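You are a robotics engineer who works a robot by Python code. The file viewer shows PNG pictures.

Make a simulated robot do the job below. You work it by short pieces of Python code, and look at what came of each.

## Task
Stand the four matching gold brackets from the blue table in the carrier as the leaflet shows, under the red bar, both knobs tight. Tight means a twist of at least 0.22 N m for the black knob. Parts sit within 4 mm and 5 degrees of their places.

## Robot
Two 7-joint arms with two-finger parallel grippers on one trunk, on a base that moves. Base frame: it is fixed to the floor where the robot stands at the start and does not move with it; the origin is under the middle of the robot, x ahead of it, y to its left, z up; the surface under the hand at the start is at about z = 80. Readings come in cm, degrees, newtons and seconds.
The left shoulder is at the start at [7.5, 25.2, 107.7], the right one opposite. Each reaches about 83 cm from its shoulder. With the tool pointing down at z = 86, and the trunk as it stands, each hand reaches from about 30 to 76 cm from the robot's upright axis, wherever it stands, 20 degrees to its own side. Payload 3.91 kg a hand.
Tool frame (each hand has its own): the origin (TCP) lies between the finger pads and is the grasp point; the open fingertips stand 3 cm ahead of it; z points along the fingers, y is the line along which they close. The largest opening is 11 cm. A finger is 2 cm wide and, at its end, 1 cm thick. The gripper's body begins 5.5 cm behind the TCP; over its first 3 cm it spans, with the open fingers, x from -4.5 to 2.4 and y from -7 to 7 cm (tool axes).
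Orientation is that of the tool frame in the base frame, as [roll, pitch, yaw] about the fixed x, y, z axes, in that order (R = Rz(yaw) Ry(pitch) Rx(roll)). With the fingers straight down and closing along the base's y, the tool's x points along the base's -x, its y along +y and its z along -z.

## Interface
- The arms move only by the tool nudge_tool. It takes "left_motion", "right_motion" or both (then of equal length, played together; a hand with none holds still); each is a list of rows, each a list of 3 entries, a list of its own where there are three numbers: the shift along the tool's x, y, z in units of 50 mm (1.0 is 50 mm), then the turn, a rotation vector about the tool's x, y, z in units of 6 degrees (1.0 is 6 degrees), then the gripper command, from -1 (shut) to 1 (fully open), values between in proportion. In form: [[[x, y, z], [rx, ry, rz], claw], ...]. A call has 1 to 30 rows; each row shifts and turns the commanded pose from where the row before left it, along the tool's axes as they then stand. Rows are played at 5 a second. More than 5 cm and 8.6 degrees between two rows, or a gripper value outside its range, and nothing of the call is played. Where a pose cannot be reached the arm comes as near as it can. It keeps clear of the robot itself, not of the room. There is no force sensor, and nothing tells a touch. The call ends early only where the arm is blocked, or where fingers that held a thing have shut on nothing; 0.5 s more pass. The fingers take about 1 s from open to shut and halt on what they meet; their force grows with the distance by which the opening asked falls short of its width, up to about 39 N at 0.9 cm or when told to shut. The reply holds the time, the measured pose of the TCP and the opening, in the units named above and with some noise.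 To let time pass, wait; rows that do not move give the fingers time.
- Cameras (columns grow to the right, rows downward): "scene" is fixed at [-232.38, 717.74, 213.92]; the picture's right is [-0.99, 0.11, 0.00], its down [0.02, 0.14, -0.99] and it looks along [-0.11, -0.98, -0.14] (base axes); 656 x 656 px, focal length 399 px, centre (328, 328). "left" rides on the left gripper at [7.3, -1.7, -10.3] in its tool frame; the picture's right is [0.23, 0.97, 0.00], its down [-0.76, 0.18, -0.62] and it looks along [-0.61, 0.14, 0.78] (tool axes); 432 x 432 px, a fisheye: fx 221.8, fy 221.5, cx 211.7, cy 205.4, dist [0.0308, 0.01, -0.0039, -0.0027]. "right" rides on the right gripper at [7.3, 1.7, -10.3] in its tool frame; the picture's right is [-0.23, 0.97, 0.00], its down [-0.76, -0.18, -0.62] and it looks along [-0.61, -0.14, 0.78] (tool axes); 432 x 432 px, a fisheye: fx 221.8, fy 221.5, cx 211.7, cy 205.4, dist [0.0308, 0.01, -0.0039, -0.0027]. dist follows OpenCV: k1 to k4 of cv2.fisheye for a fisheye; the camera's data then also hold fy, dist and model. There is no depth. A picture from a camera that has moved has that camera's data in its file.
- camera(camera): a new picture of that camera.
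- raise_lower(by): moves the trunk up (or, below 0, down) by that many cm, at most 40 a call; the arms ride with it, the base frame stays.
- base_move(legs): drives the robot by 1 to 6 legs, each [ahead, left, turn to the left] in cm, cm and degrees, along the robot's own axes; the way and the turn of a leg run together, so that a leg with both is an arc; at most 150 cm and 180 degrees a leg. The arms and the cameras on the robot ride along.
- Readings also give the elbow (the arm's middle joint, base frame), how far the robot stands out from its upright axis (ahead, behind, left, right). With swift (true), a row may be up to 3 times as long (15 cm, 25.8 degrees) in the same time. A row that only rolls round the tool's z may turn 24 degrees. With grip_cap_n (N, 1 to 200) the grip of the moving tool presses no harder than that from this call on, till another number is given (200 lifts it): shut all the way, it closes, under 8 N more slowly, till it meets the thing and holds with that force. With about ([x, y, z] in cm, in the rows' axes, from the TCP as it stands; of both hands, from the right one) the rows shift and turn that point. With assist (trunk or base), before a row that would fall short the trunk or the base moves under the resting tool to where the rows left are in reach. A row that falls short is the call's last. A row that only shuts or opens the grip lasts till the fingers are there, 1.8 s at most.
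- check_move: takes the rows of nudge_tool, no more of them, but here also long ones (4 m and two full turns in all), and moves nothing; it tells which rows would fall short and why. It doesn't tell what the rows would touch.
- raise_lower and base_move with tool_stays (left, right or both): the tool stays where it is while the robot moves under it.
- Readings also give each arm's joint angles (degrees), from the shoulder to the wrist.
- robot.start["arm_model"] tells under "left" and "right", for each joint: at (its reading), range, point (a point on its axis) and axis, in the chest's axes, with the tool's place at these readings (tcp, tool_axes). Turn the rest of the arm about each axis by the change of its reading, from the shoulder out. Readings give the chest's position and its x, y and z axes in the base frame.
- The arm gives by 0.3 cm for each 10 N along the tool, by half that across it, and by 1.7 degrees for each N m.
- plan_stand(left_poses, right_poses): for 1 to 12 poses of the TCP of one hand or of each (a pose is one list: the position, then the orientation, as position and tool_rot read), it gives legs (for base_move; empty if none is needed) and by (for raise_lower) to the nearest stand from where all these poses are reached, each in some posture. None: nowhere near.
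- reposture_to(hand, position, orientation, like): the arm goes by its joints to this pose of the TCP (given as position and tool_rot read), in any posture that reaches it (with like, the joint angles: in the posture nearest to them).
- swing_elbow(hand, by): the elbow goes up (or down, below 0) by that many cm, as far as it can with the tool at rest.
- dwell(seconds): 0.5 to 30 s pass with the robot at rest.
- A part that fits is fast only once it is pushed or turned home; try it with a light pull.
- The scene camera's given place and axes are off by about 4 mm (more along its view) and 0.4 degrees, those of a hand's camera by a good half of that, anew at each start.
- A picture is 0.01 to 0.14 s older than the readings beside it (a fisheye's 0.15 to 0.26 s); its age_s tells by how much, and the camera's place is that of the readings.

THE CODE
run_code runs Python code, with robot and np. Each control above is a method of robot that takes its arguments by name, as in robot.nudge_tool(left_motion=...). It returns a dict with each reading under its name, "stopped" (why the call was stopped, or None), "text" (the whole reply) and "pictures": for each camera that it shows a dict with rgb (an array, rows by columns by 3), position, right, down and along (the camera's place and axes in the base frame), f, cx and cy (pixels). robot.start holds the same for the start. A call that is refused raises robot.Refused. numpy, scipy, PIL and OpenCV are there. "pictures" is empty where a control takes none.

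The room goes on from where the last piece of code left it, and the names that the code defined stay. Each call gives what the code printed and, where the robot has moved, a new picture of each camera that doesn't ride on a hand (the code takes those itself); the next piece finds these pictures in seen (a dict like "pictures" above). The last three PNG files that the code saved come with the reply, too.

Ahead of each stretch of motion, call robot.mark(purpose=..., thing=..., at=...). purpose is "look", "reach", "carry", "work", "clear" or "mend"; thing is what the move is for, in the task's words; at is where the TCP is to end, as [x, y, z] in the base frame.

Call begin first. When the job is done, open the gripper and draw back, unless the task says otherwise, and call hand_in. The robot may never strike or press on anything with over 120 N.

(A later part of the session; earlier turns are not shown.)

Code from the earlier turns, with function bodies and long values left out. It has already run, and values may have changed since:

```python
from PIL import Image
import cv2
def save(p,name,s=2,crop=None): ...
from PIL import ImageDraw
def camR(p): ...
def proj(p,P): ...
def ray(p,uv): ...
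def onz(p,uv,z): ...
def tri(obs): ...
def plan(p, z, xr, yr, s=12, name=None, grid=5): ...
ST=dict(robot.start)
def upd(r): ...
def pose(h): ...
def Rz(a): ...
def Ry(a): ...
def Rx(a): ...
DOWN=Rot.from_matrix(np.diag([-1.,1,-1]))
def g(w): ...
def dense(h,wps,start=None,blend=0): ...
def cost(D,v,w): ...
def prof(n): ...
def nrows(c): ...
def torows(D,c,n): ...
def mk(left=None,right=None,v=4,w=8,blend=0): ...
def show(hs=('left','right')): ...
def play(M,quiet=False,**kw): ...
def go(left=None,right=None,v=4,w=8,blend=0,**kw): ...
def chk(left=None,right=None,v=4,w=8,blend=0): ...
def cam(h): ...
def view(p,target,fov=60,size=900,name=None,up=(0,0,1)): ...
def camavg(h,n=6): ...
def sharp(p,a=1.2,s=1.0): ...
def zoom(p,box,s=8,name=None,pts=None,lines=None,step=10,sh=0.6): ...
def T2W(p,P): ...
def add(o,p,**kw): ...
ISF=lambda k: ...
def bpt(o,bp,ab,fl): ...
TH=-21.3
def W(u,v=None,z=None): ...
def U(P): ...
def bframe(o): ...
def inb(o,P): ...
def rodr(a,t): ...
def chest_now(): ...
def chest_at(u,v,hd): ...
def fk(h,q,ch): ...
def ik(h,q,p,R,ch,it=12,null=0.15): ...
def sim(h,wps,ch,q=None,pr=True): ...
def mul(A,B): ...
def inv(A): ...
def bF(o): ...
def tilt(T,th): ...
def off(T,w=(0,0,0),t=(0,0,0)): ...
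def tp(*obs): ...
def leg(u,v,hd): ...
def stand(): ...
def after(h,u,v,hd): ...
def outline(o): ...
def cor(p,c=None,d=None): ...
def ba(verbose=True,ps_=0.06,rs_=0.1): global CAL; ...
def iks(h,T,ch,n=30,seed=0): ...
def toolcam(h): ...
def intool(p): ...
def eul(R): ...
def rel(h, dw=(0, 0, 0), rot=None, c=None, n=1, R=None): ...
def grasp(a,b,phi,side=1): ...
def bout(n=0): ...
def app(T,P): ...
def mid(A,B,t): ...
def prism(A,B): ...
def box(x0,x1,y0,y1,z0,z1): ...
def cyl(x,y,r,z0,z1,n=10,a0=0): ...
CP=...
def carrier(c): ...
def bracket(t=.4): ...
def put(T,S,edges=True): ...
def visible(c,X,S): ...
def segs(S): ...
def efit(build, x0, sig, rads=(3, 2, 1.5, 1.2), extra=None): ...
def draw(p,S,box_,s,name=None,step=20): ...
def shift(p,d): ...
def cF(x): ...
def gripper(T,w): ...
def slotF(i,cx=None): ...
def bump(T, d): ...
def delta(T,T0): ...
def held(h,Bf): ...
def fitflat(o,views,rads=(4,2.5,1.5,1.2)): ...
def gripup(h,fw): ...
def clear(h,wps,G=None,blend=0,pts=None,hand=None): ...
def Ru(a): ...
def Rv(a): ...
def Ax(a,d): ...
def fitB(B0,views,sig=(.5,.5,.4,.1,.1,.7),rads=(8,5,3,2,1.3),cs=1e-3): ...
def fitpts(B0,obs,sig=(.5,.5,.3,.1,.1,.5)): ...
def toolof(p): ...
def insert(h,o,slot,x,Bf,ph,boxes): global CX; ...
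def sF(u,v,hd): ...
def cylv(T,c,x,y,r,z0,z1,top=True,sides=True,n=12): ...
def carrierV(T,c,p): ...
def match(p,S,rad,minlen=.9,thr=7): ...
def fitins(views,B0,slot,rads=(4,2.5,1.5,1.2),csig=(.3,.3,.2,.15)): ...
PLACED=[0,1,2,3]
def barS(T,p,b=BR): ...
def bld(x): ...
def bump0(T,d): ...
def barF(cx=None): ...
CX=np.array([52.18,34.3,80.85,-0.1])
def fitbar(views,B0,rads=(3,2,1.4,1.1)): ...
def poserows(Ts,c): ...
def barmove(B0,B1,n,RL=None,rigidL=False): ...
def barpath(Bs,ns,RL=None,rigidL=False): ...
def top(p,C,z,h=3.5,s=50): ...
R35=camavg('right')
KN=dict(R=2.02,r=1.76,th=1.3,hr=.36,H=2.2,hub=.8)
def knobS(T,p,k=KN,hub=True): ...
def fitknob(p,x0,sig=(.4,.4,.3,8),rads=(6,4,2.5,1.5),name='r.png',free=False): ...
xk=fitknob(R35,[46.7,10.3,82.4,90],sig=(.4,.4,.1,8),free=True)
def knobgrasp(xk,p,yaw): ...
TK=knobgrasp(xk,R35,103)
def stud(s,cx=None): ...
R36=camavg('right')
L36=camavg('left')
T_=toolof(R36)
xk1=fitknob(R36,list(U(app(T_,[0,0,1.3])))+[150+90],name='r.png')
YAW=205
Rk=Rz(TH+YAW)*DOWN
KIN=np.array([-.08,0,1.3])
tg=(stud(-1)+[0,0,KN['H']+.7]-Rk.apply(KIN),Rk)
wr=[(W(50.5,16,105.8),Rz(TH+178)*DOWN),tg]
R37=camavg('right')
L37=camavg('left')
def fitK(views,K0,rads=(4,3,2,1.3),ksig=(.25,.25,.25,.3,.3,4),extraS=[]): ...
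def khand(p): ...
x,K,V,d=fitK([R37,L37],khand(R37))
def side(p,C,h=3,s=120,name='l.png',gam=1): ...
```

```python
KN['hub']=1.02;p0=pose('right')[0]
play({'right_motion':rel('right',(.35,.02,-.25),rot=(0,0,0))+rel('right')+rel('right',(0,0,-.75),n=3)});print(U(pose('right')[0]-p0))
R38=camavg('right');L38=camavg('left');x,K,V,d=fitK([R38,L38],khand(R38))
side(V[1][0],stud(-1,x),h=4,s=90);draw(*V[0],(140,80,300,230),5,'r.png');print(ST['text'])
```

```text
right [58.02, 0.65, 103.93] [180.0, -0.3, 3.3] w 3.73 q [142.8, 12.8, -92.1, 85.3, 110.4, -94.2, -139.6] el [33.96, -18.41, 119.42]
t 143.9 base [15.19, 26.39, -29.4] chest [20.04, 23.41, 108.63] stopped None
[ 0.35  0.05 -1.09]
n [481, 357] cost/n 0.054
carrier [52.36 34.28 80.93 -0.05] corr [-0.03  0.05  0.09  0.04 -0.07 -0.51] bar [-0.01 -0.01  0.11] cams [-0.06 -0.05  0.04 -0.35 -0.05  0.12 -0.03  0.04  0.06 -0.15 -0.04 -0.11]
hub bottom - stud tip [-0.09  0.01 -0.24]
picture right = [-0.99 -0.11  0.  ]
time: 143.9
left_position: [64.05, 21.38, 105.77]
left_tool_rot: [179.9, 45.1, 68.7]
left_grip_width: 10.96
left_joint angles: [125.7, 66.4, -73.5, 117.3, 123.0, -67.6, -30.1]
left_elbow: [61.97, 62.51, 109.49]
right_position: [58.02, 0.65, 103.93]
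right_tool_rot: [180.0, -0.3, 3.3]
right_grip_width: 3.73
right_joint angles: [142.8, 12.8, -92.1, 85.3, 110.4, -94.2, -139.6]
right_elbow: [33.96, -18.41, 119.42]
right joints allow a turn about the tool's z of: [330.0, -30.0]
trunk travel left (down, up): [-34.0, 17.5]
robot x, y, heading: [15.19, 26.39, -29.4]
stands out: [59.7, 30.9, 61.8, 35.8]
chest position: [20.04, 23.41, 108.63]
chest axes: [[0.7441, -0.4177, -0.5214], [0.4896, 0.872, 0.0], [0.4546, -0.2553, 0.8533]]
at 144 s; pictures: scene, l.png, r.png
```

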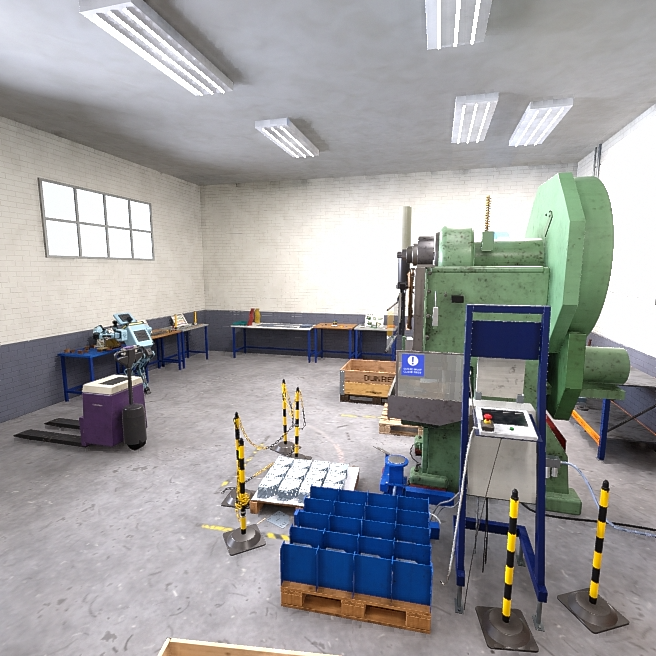

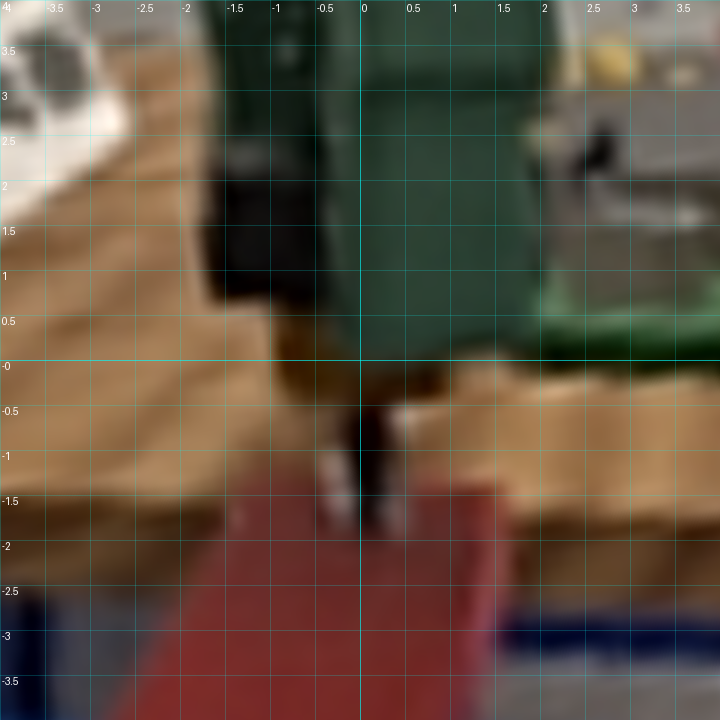

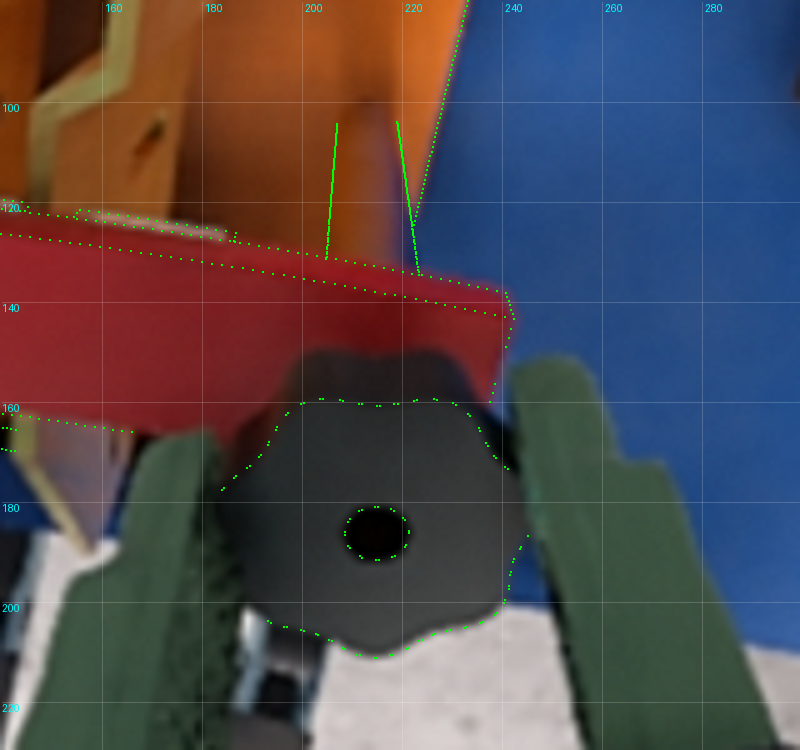

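```python
robot.mark(purpose='work',thing='first black knob',at=(stud(-1)+[0,0,2.0]).tolist())
p0=pose('right')[0]
play({'right_motion':rel('right',(.03,0,-.4),n=2)});print(U(pose('right')[0]-p0))
def roll(deg,c,step=23):
    n=int(np.ceil(abs(deg)/step+.9));w=np.ones(n)
    if n>2: w[0]=w[-1]=.55
    w*=deg/w.sum();return [[[0,0,0],[0,0,float(a/6)],c] for a in w]
Lb=camavg('left')
play({'right_motion':roll(290,-1,18)});print(U(pose('right')[0]-p0))
R39=camavg('right');L39=camavg('left')
lcam=V[1][0];C0=stud(-1,x)
def same(p): q=dict(lcam);q['rgb']=p['rgb'];return q
def strip(ps,name='l.png',h=3.5,s=70,gam=.8): Image.fromarray(np.hstack([np.array(side(same(p),C0,h,s,None,gam)) for p in ps])).save(name)
strip([Lb,L39]);zoom(R39,(140,80,300,230),5,'r.png',step=20);
```

```text
right [58.0, 0.62, 103.37] [180.0, -0.4, 3.3] w 3.73 q [142.4, 13.0, -92.2, 85.7, 110.0, -93.8, -139.5] el [34.08, -18.58, 119.28]
t 144.7 base [15.19, 26.4, -29.4] chest [20.03, 23.42, 108.63] stopped None
[-0.01 -0.04 -0.56]
right [58.05, 0.63, 103.52] [-180.0, -0.3, 73.3] w 3.73 q [154.1, 10.8, -108.2, 85.3, 123.4, -82.8, 144.6] el [32.07, -16.32, 124.53]
t 148.8 base [15.19, 26.4, -29.4] chest [20.0, 23.43, 108.64] stopped None
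[ 0.04 -0.01 -0.41]
picture right = [-0.99 -0.11  0.  ]
picture right = [-0.99 -0.11  0.  ]
at 149 s; pictures: scene, l.png, r.png
```

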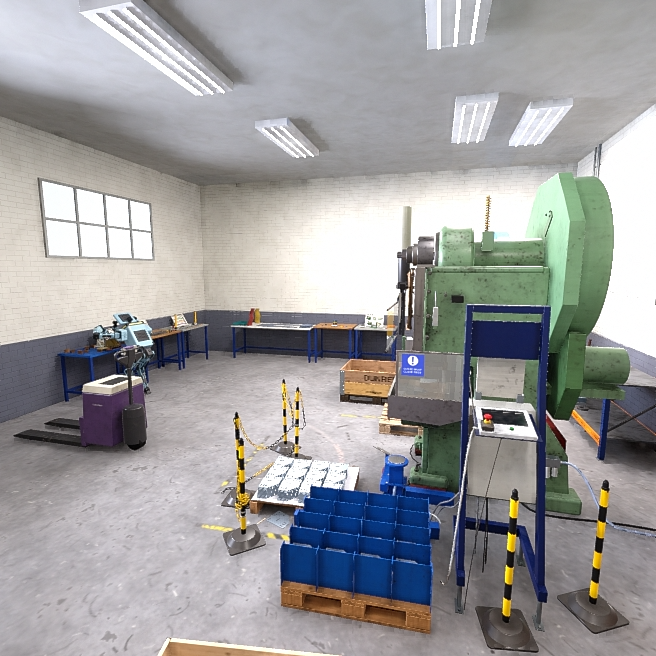

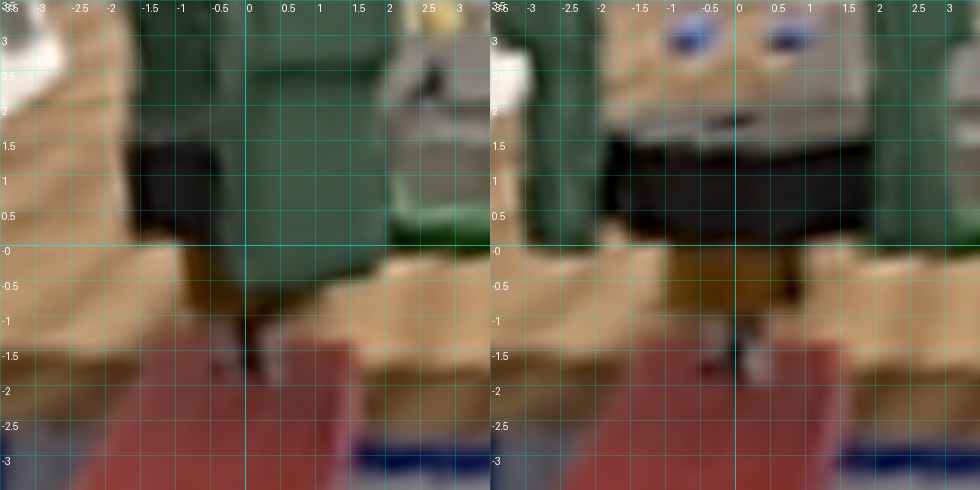

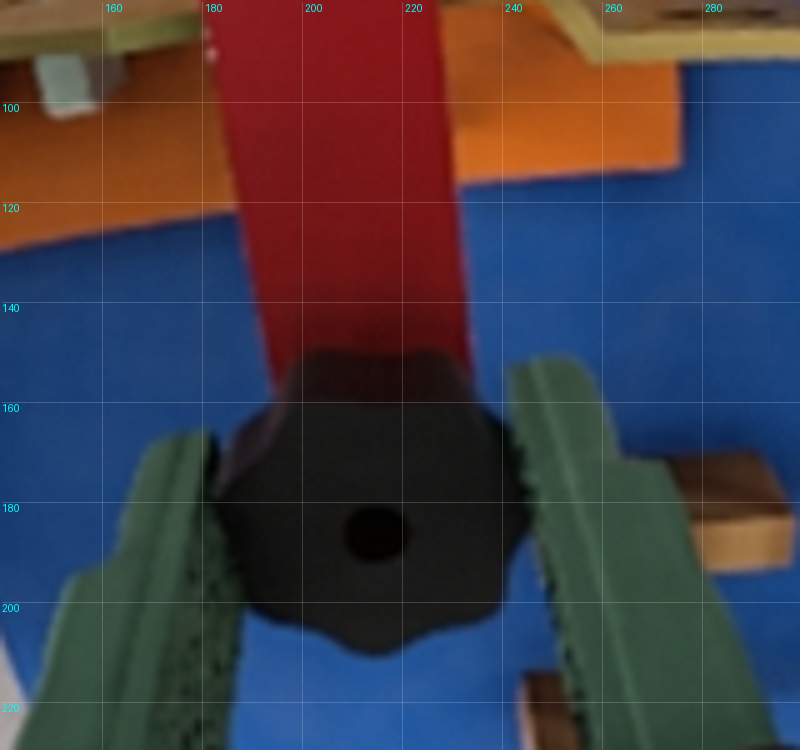

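```python
import inspect
show()
```

```text
left [63.95, 21.33, 105.83] [179.9, 45.1, 68.7] w 10.96 q [125.7, 66.3, -73.4, 117.3, 123.0, -67.6, -30.0] el [61.97, 62.51, 109.49]
right [58.05, 0.63, 103.52] [-180.0, -0.3, 73.3] w 3.73 q [154.1, 10.8, -108.2, 85.3, 123.4, -82.8, 144.6] el [32.07, -16.32, 124.53]
t 148.8 base [15.19, 26.4, -29.4] chest [20.0, 23.43, 108.64] stopped None
at 149 s; pictures: none, as the robot has not moved
```

```python
La=camavg('left');Ra=camavg('right')
strip([La],h=3.5,s=110)
Image.fromarray(np.hstack([La['rgb'],Ra['rgb']])).resize((1728,864),Image.BICUBIC).save('r.png')
```

```text
picture right = [-0.99 -0.11  0.  ]
at 149 s; pictures: l.png, r.png
```

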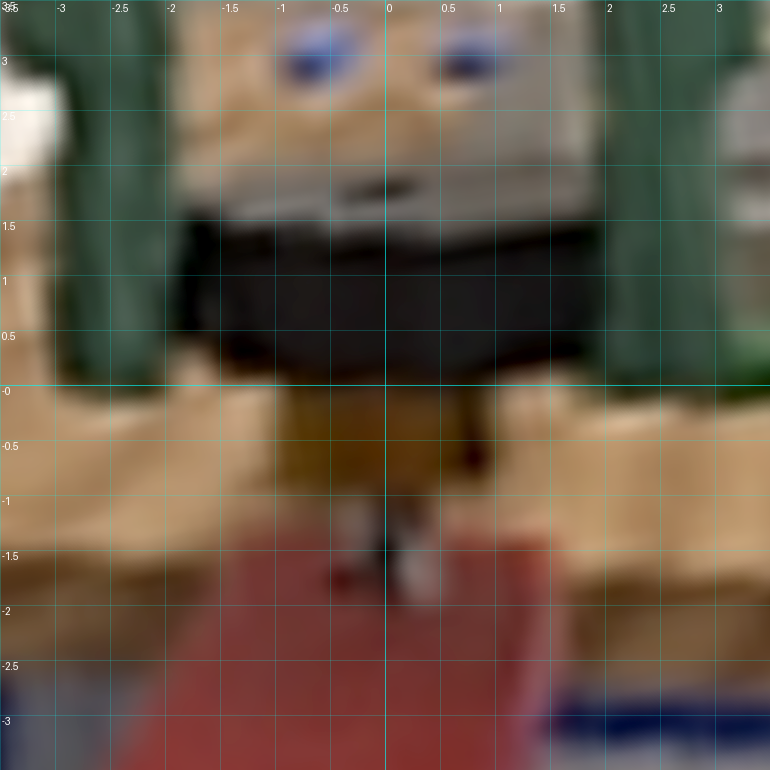

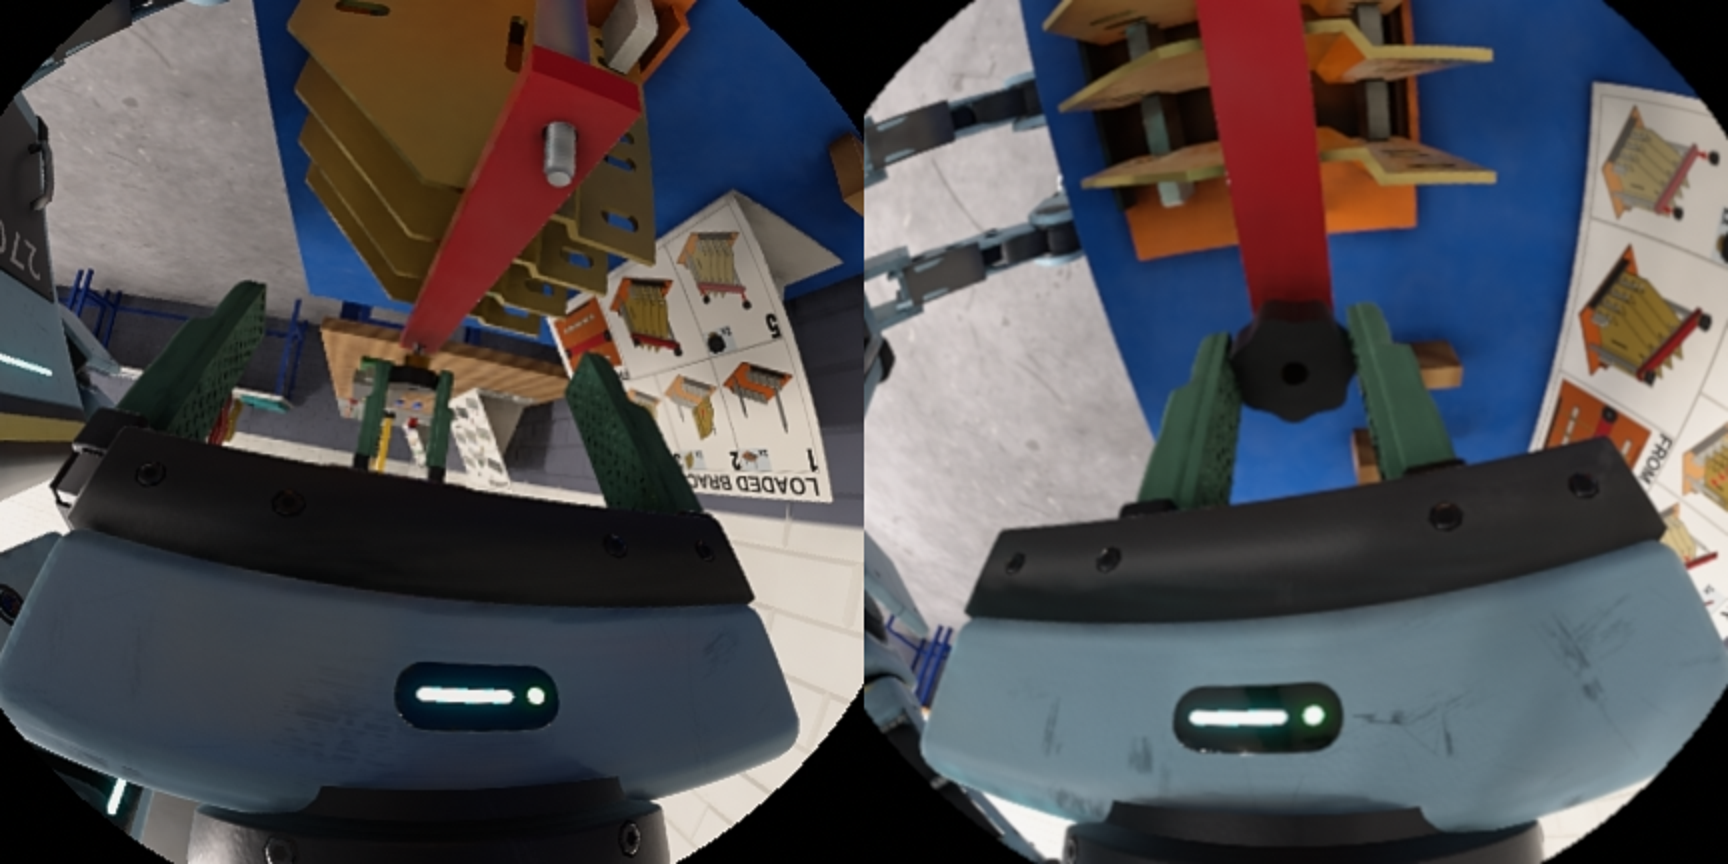

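```python
def zavg(h='right',n=8):
    A=[robot.camera(camera=h) for i in range(n)]
    try: return np.mean([a[h+'_position'] for a in A],0),np.mean([np.array(a[h+'_tool_rot'])%360 for a in A],0)
    except KeyError: return np.mean([a['pictures'][h]['position'] for a in A],0),None
np.set_printoptions(precision=3)
print(zavg())
robot.mark(purpose='work',thing='black knob on the right post',at=[58.05,0.63,103.2])
play({'right_motion':[[[0,0,.03],[0,0,0],-1]]*2})
print(zavg())
Lb=camavg('left');Rb=camavg('right');strip([La,Lb],h=3.5,s=110)
```

```text
(array([ 61.74,   7.32, 113.75]), None)
right [58.02, 0.73, 103.34] [-180.0, -0.3, 73.3] w 3.73 q [153.8, 10.8, -108.2, 85.5, 123.1, -82.5, 144.7] el [32.33, -16.29, 124.71]
t 149.5 base [15.19, 26.39, -29.4] chest [20.0, 23.42, 108.64] stopped None
(array([ 61.92,   7.34, 113.63]), None)
picture right = [-0.994 -0.109  0.   ]
picture right = [-0.994 -0.109  0.   ]
at 150 s; pictures: scene, l.png
```

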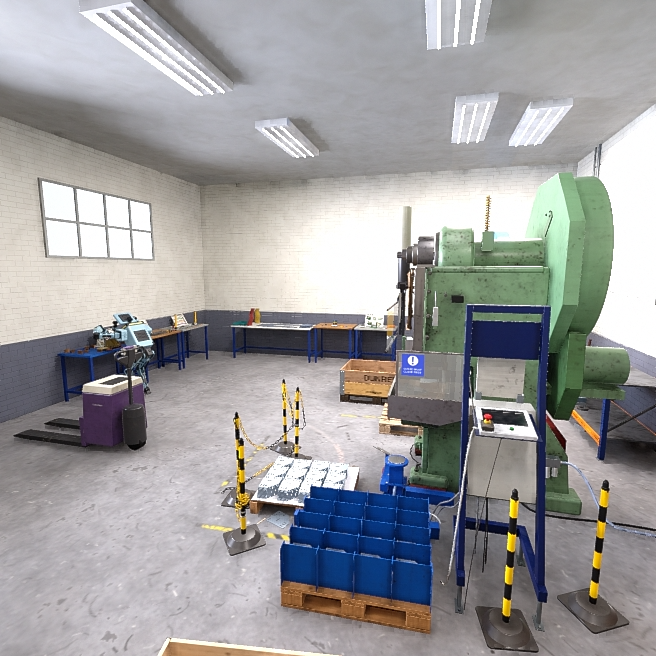

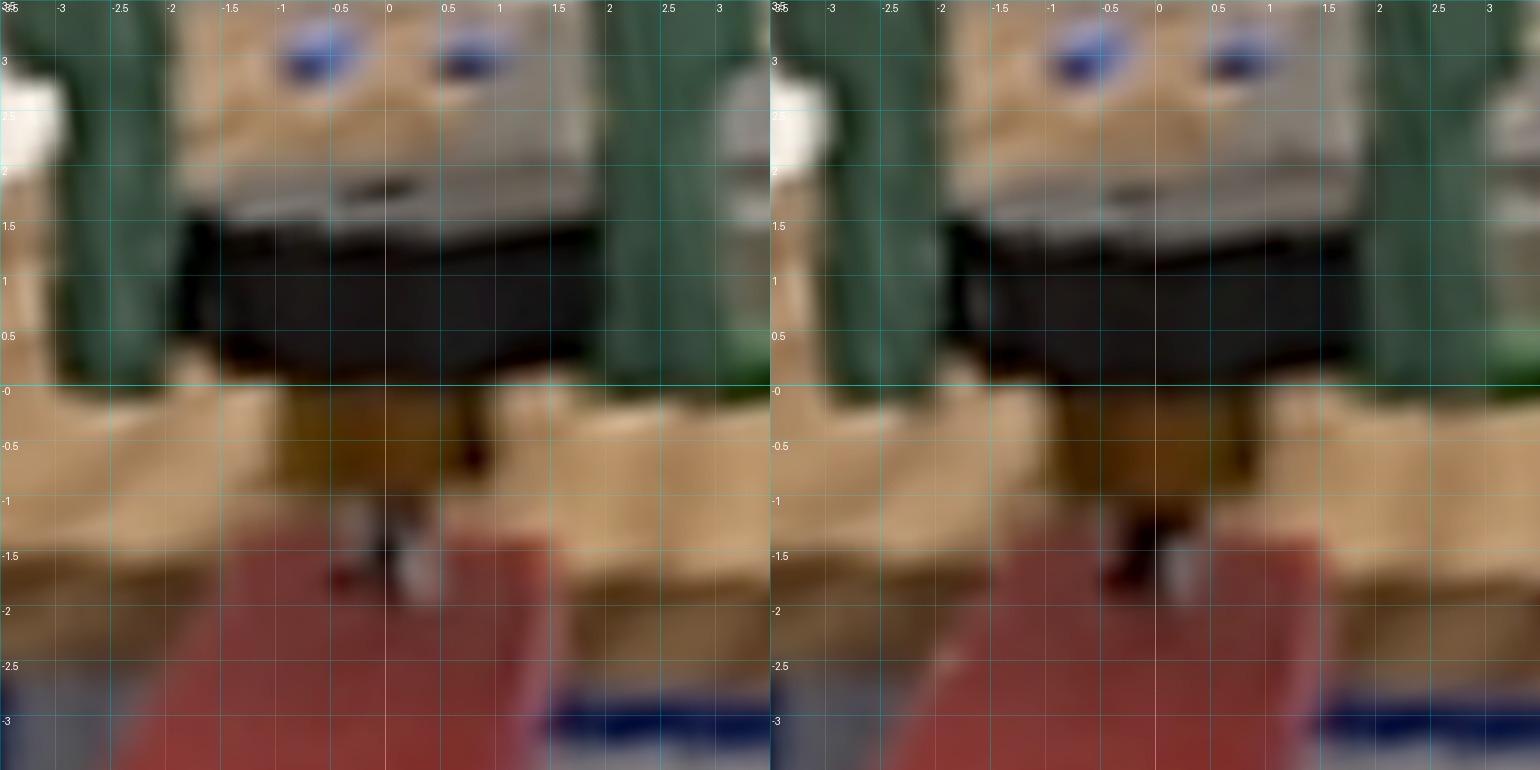

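```python
def rollz(deg,c,dz):
    s=np.sign(deg);a=8*s;n=int(np.ceil((abs(deg)-8-10)/23.5))
    rows=[[[0,0,dz/5],[0,0,float(a/6)],c]]+[[[0,0,0],[0,0,float((deg-a-10*s)/n/6)],c] for i in range(n)]+[[[0,0,0],[0,0,float(10*s/6)],c]]
    return rows
Z3=[0,0,0]
def back(h='right',ang=308.6,lift=.15,op=5.6):
    return play({h+'_motion':[[Z3,Z3,g(op)]]+rollz(-ang,g(op),-lift)},quiet=True)
def fwd(h='right',ang=308.6,press=.25,**kw):
    return play({h+'_motion':[[Z3,Z3,-1]]+rollz(ang,-1,press)},**kw)
def stroke(h='right',ang=308.6,lift=.15,press=.25,op=5.6,ang2=None,**kw):
    back(h,ang,lift,op);print('back',ST[h+'_position'],ST[h+'_tool_rot'],ST[h+'_joint angles'][-1]);return fwd(h,ang if ang2 is None else ang2,press,**kw)
rows=[[Z3,Z3,g(5.6)]]+rollz(-308.6,g(5.6),-.15)
print(robot.check_move(right_motion=rows)['text'][:600])
robot.mark(purpose='work',thing='black knob on the right post',at=[58.05,0.63,103.2])
back();show(['right']);Lc=camavg('left');Rc=camavg('right');strip([Lb,Lc],h=3.5,s=110)
Image.fromarray(np.hstack([np.array(zoom(q,(150,110,280,260),6)) for q in (Rb,Rc)])).save('r.png')
```

```text
every row is in reach
right [58.05, 0.7, 103.42] [180.0, 0.0, 22.3] w 5.62 q [133.0, 12.1, -79.9, 85.3, 100.6, -103.2, -156.2] el [35.62, -18.84, 115.08]
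t 153.4 base [15.19, 26.4, -29.4] chest [19.93, 23.49, 108.73] stopped None
picture right = [-0.994 -0.109  0.   ]
picture right = [-0.994 -0.109  0.   ]
at 153 s; pictures: scene, l.png, r.png
```

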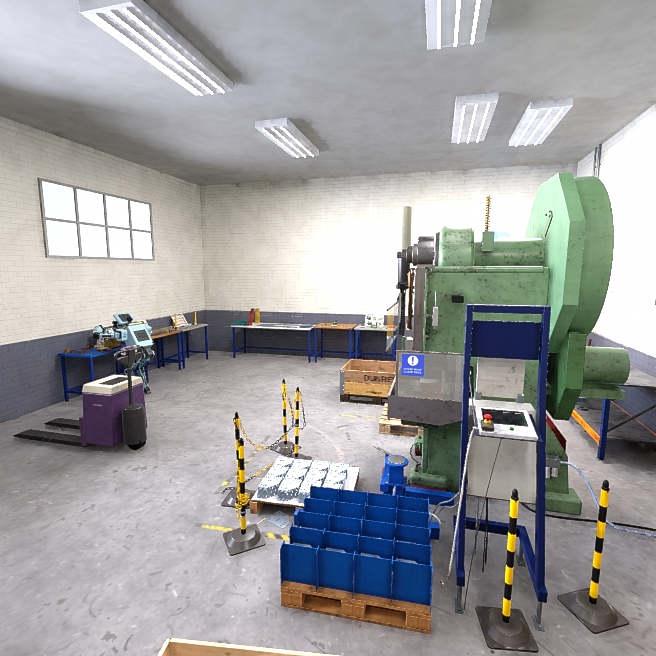

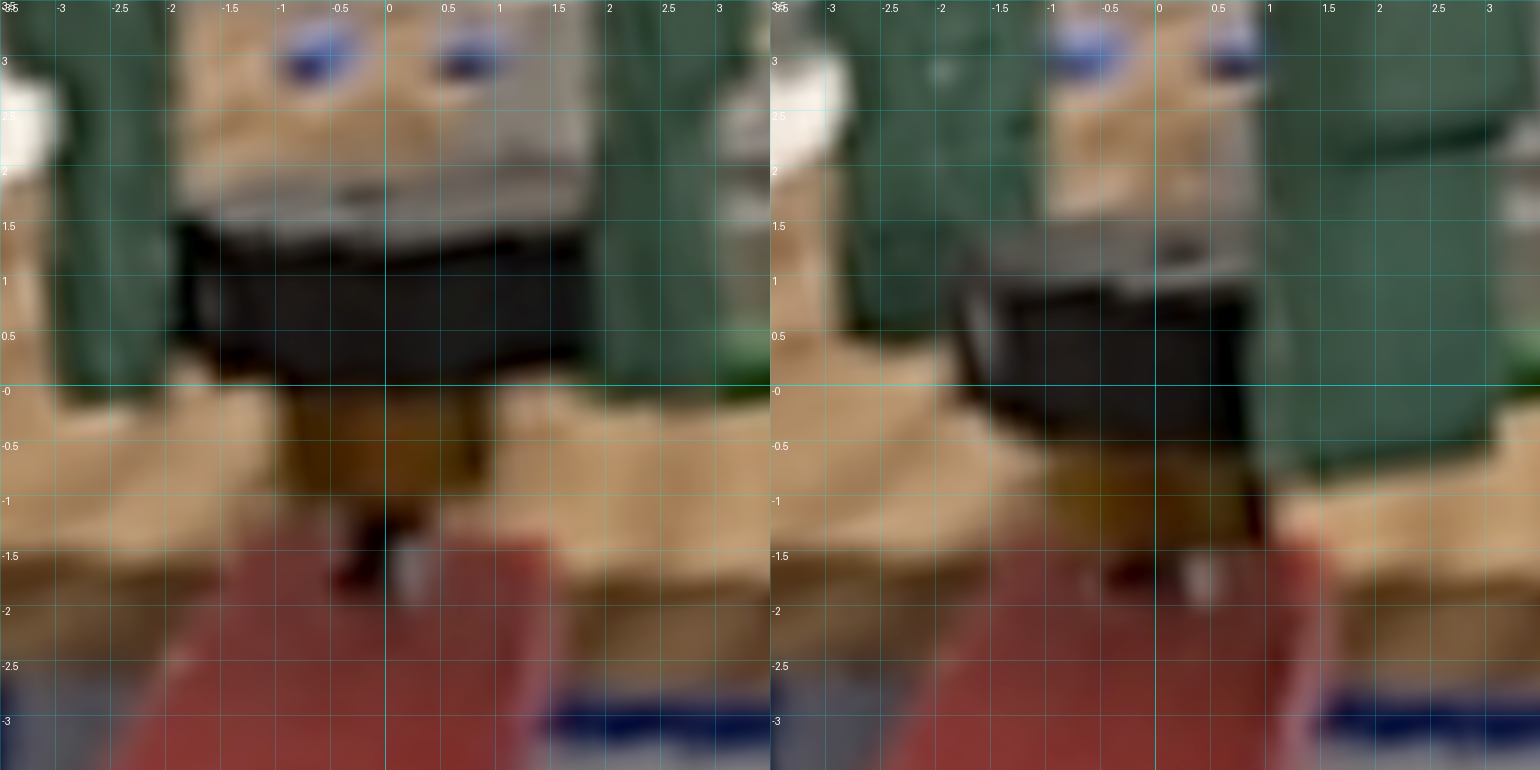

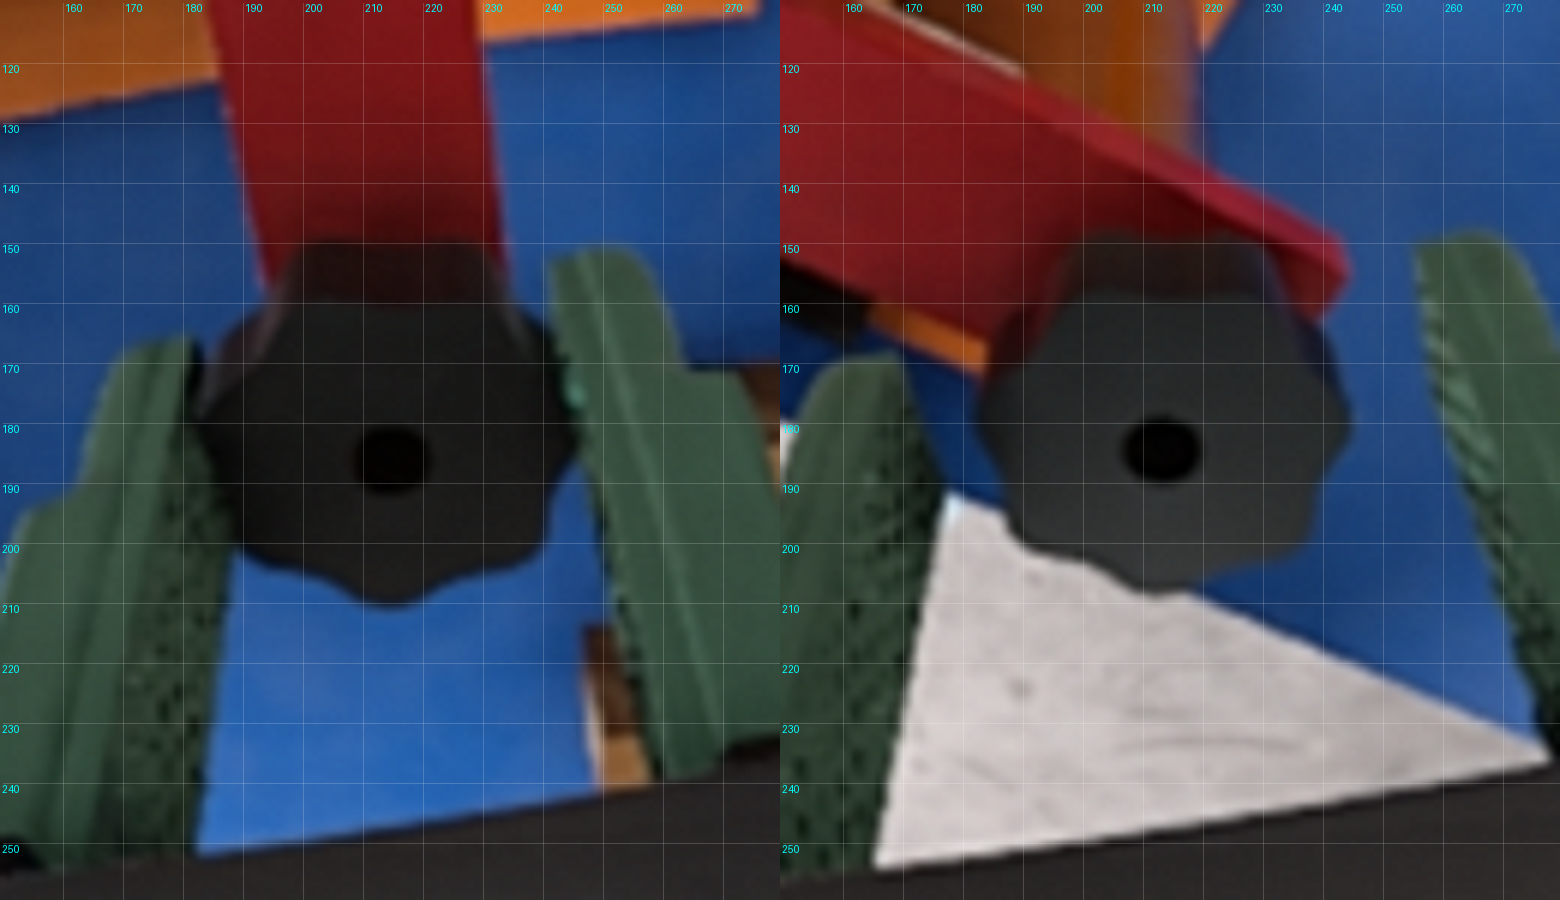

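```python
K0=khand(Rc);K0=(K0[0]-[0,0,.5],K0[1])
x,K,V,d=fitK([Rc,Lc],K0,ksig=(.3,.3,.3,4,4,6))
print('knob in tool',app(inv(toolof(V[0][0])),K[0]),'stud tip in tool',app(inv(toolof(V[0][0])),stud(-1,x)), app(inv(toolof(Rc)),K[0]),app(inv(toolof(Rc)),stud(-1,x)))
print(U(stud(-1,x)),U(K[0]),U(toolof(Rc)[0]),U(pose('right')[0]),U(toolof(Rb)[0]),U(toolof(Ra)[0]))
draw(*V[0],(150,110,280,260),7,'r.png');c=proj(Lc,K[0]).astype(int);draw(*V[1],(c[0]-45,c[1]-50,c[0]+45,c[1]+40),10,'l.png')
```

```text
n [425, 366] cost/n 0.087
carrier [52.332 34.352 80.924  0.373] corr [-0.081  0.141  0.289  0.499 -0.762 -2.902] bar [-0.009 -0.006  0.13 ] cams [ 0.033 -0.132  0.019 -0.351 -0.547  0.983 -0.115  0.032  0.018 -0.222  0.368 -0.175]
hub bottom - stud tip [-0.061 -0.065 -1.264]
knob in tool [-0.078 -0.086  1.461] stud tip in tool [ 0.017 -0.094  2.646] [-0.042 -0.158  1.511] [ 0.046 -0.163  2.697]
[ 53.927  21.841 100.623] [ 53.866  21.776 101.808] [ 54.003  21.689 103.32 ] [ 53.83   21.739 103.42 ] [ 54.041  21.841 103.301] [ 53.86   21.769 103.414]
at 153 s; pictures: r.png, l.png
```

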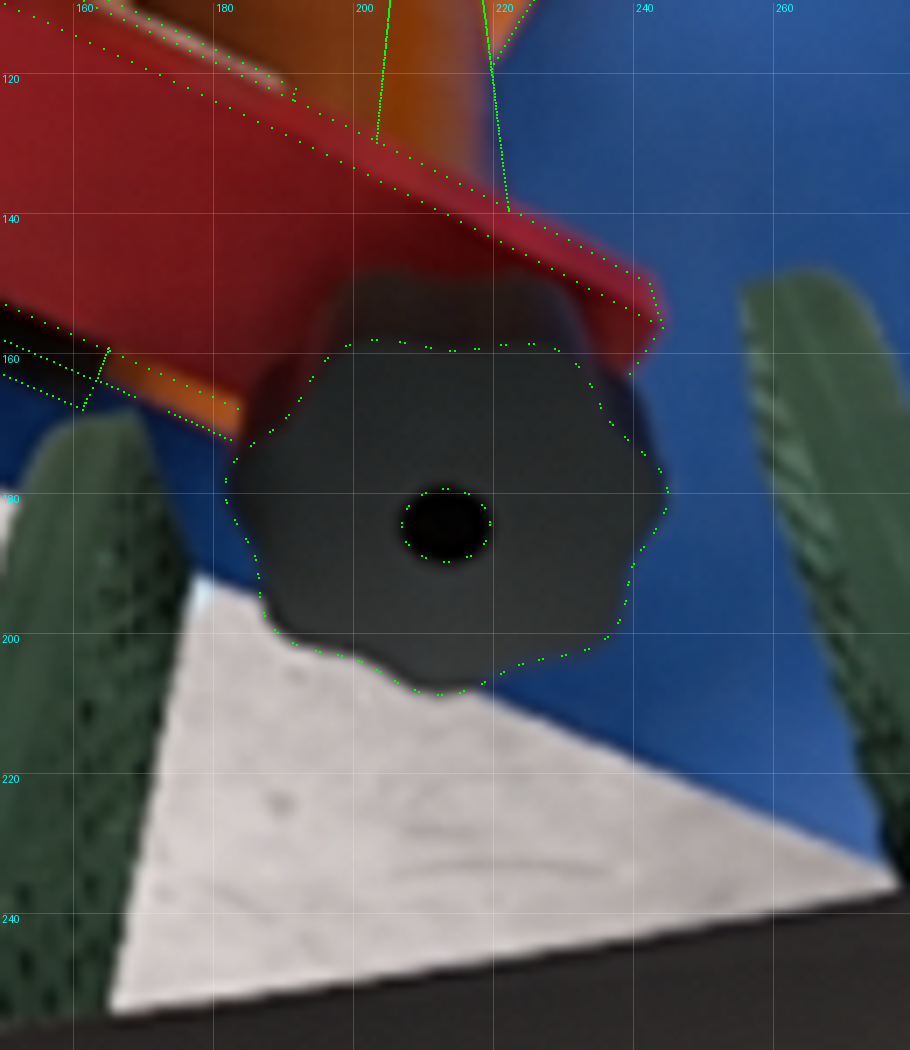

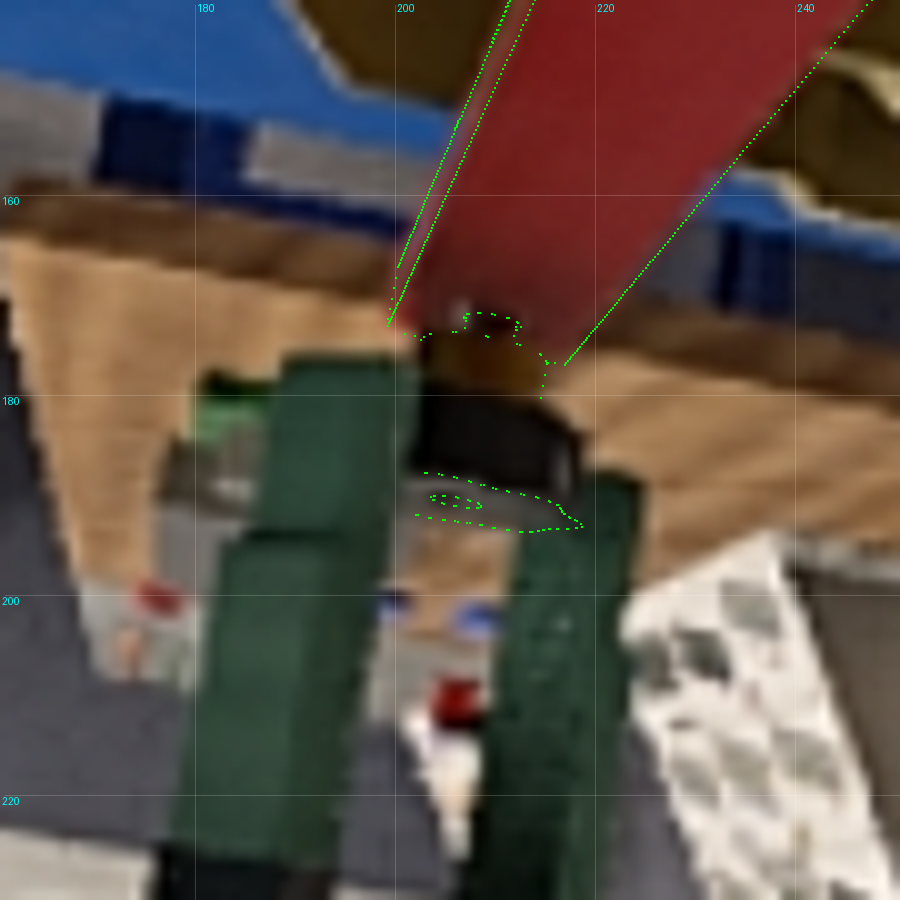

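```python
robot.mark(purpose='work',thing='black knob on the right post',at=[58.0,0.7,102.9])
play({'right_motion':[[[0,-.06/5,.3/5],Z3,g(4.8)],[Z3,Z3,-1]]+rollz(308.6,-1,.2)})
Ld=camavg('left');Rd=camavg('right');strip([Lc,Ld],h=3.5,s=110)
Image.fromarray(np.hstack([np.array(zoom(q,(150,110,280,260),6)) for q in (Rc,Rd)])).save('r.png')
x,K,V,d=fitK([Rd,Ld],khand(Rd),ksig=(.3,.3,.3,2,2,6));print('knob in tool',app(inv(toolof(V[0][0])),K[0]),'stud tip in tool',app(inv(toolof(V[0][0])),stud(-1,x)))
```

```text
right [58.0, 0.75, 103.09] [-179.9, -0.2, 73.6] w 3.81 q [152.4, 11.1, -106.7, 85.9, 121.5, -83.3, 145.5] el [32.54, -16.69, 123.91]
t 157.8 base [15.2, 26.39, -29.4] chest [19.93, 23.51, 108.69] stopped None
picture right = [-0.994 -0.109  0.   ]
picture right = [-0.994 -0.109  0.   ]
n [149, 385] cost/n 0.050
carrier [52.316 34.272 80.817 -0.063] corr [-0.04   0.008 -0.031  0.106 -0.97  -2.72 ] bar [-0.005 -0.016  0.032] cams [-0.034 -0.052 -0.032  0.127 -0.097 -0.068  0.001  0.027  0.062 -0.153 -0.055 -0.125]
hub bottom - stud tip [ 0.116  0.032 -1.277]
knob in tool [-0.166 -0.001  1.305] stud tip in tool [-0.196 -0.117  2.479]
at 158 s; pictures: scene, l.png, r.png
```

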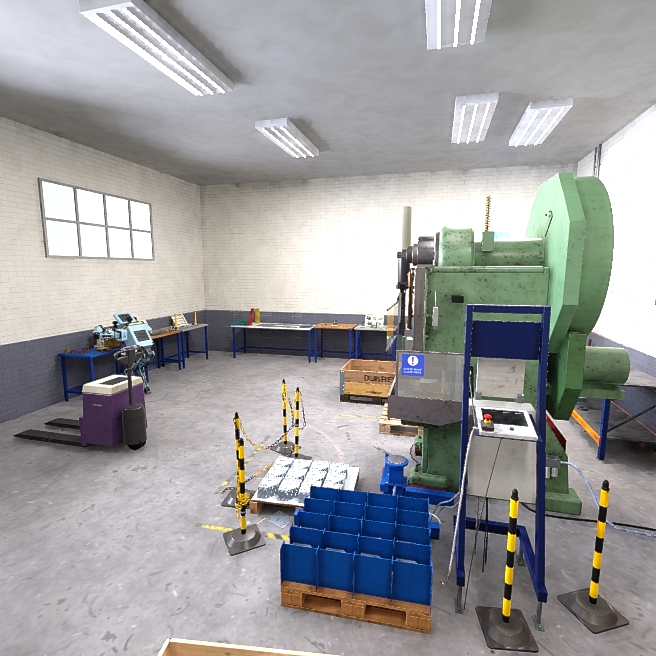

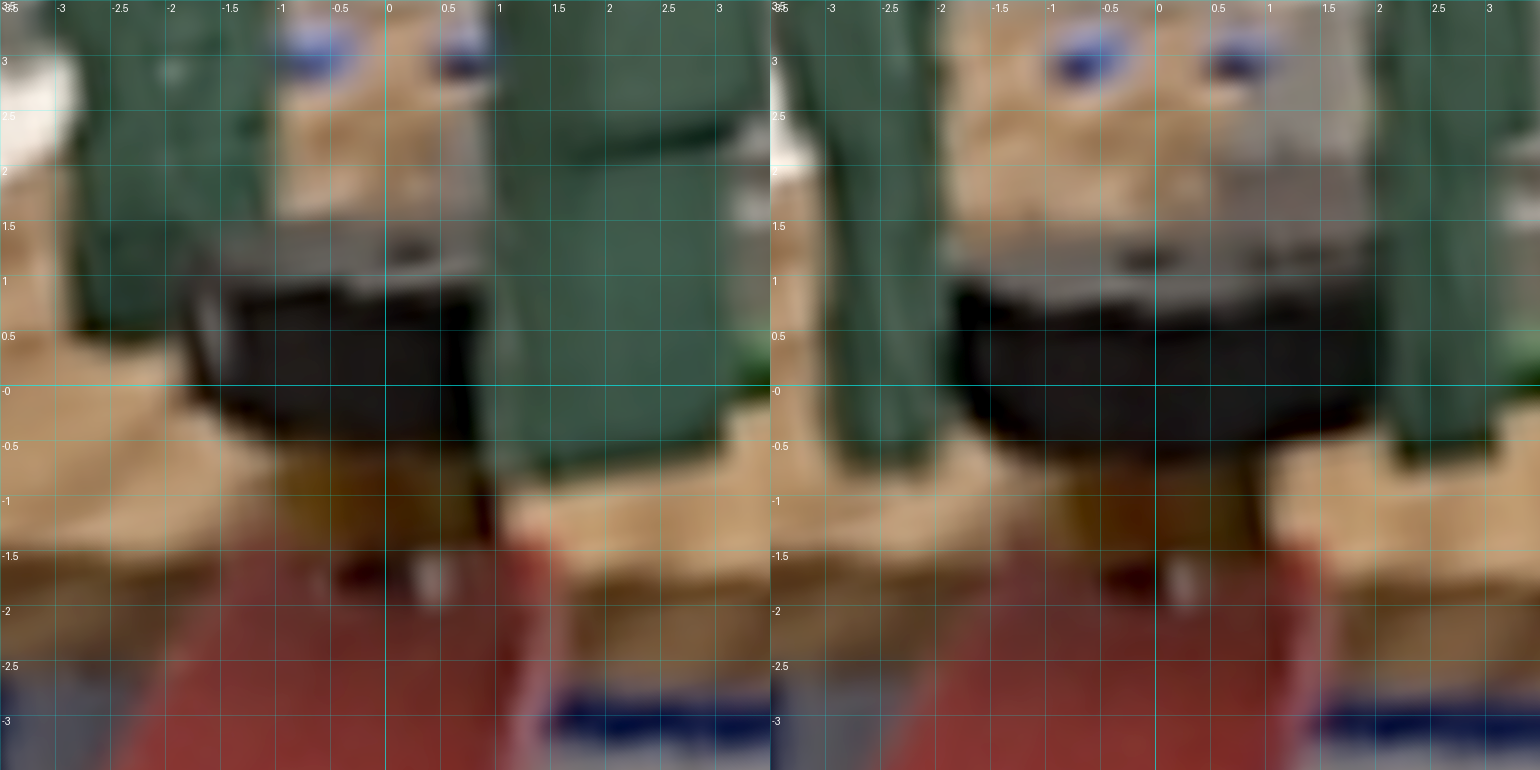

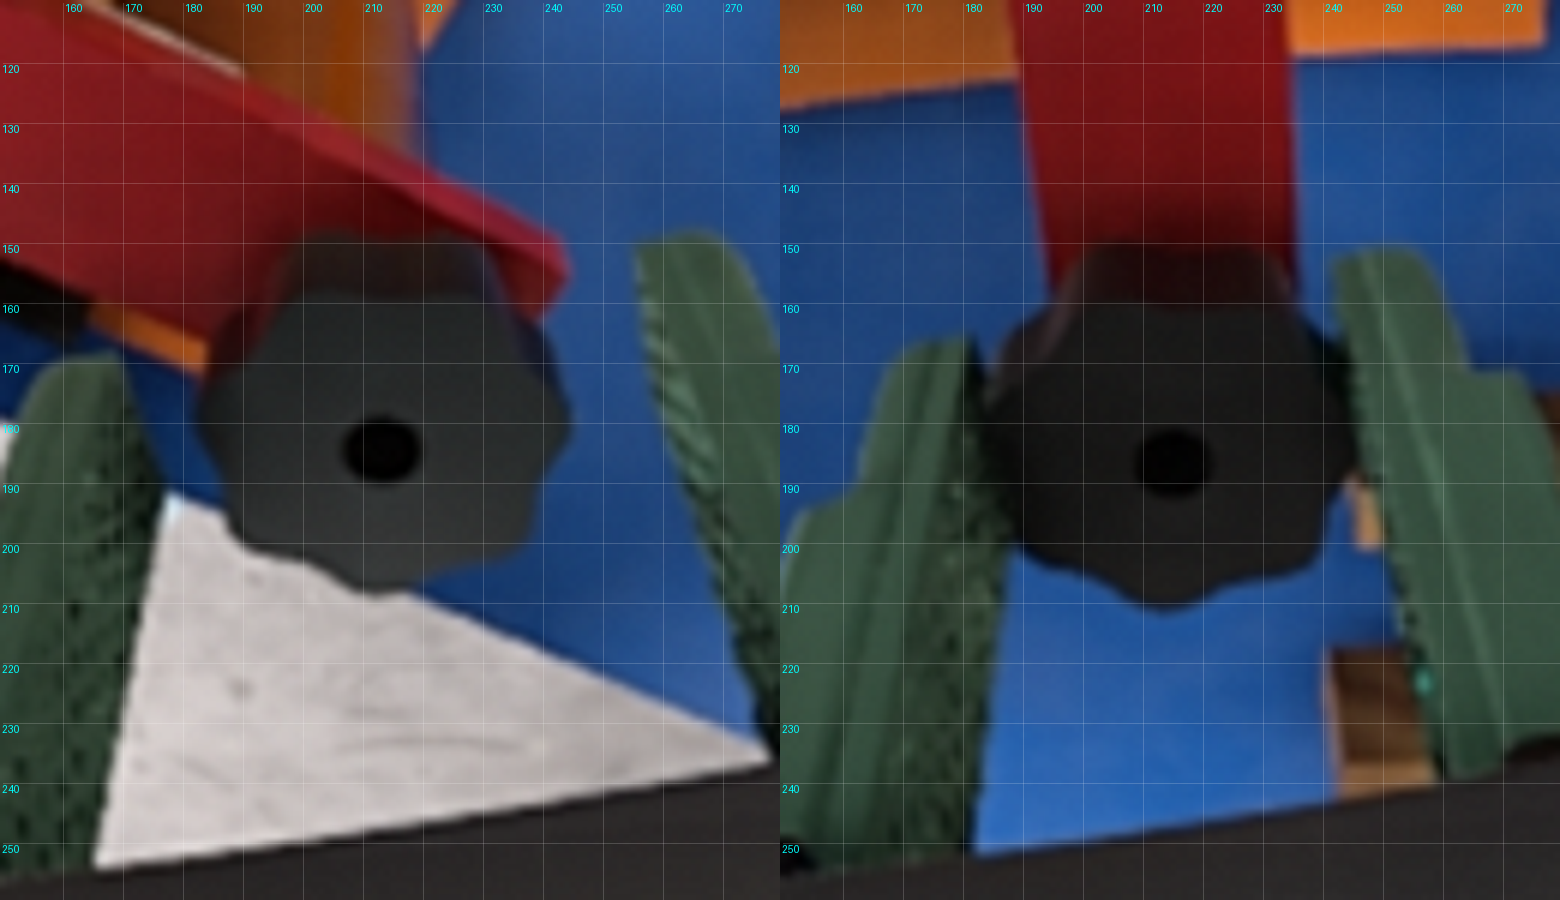

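```python
def stroke(h='right',ang=308.6,lift=.15,press=.25,op=5.4,ang2=None,dw=(0,0,0),**kw):
    b=rollz(-ang,g(op),-lift);b[0][0]=(np.array(b[0][0])+pose(h)[1].inv().apply(W(dw))/5).tolist()
    play({h+'_motion':[[Z3,Z3,g(op)]]+b},quiet=True);print('back',U(np.array(ST[h+'_position'])),ST[h+'_tool_rot'],ST[h+'_joint angles'][-1])
    global Lo,Ro
    Lo=camavg('left');Ro=camavg('right')
    r=play({h+'_motion':[[Z3,Z3,-1]]+rollz(ang if ang2 is None else ang2,-1,press)},**kw);print(U(pose(h)[0]));return r
def look2(prev):
    L=camavg('left');R=camavg('right');strip([prev,Lo,L],h=3,s=100)
    Image.fromarray(np.hstack([np.array(zoom(q,(160,130,270,230),6)) for q in (Ro,R)])).save('r.png');return L,R
stroke(dw=(-.1,0,0));Le,Re=look2(Ld)
```

```text
back [ 53.835  21.783 103.01 ] [-179.8, 0.0, 22.1] -155.5
right [58.07, 0.83, 102.8] [-179.7, 0.0, 73.7] w 3.66 q [152.1, 11.1, -106.6, 85.9, 121.2, -83.5, 145.5] el [32.66, -16.57, 123.77]
t 165.9 base [15.19, 26.4, -29.4] chest [20.03, 23.43, 108.52] stopped None
[ 53.802  21.867 102.8  ]
picture right = [-0.994 -0.109  0.   ]
picture right = [-0.994 -0.109  0.   ]
picture right = [-0.994 -0.109  0.   ]
at 166 s; pictures: scene, l.png, r.png
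```

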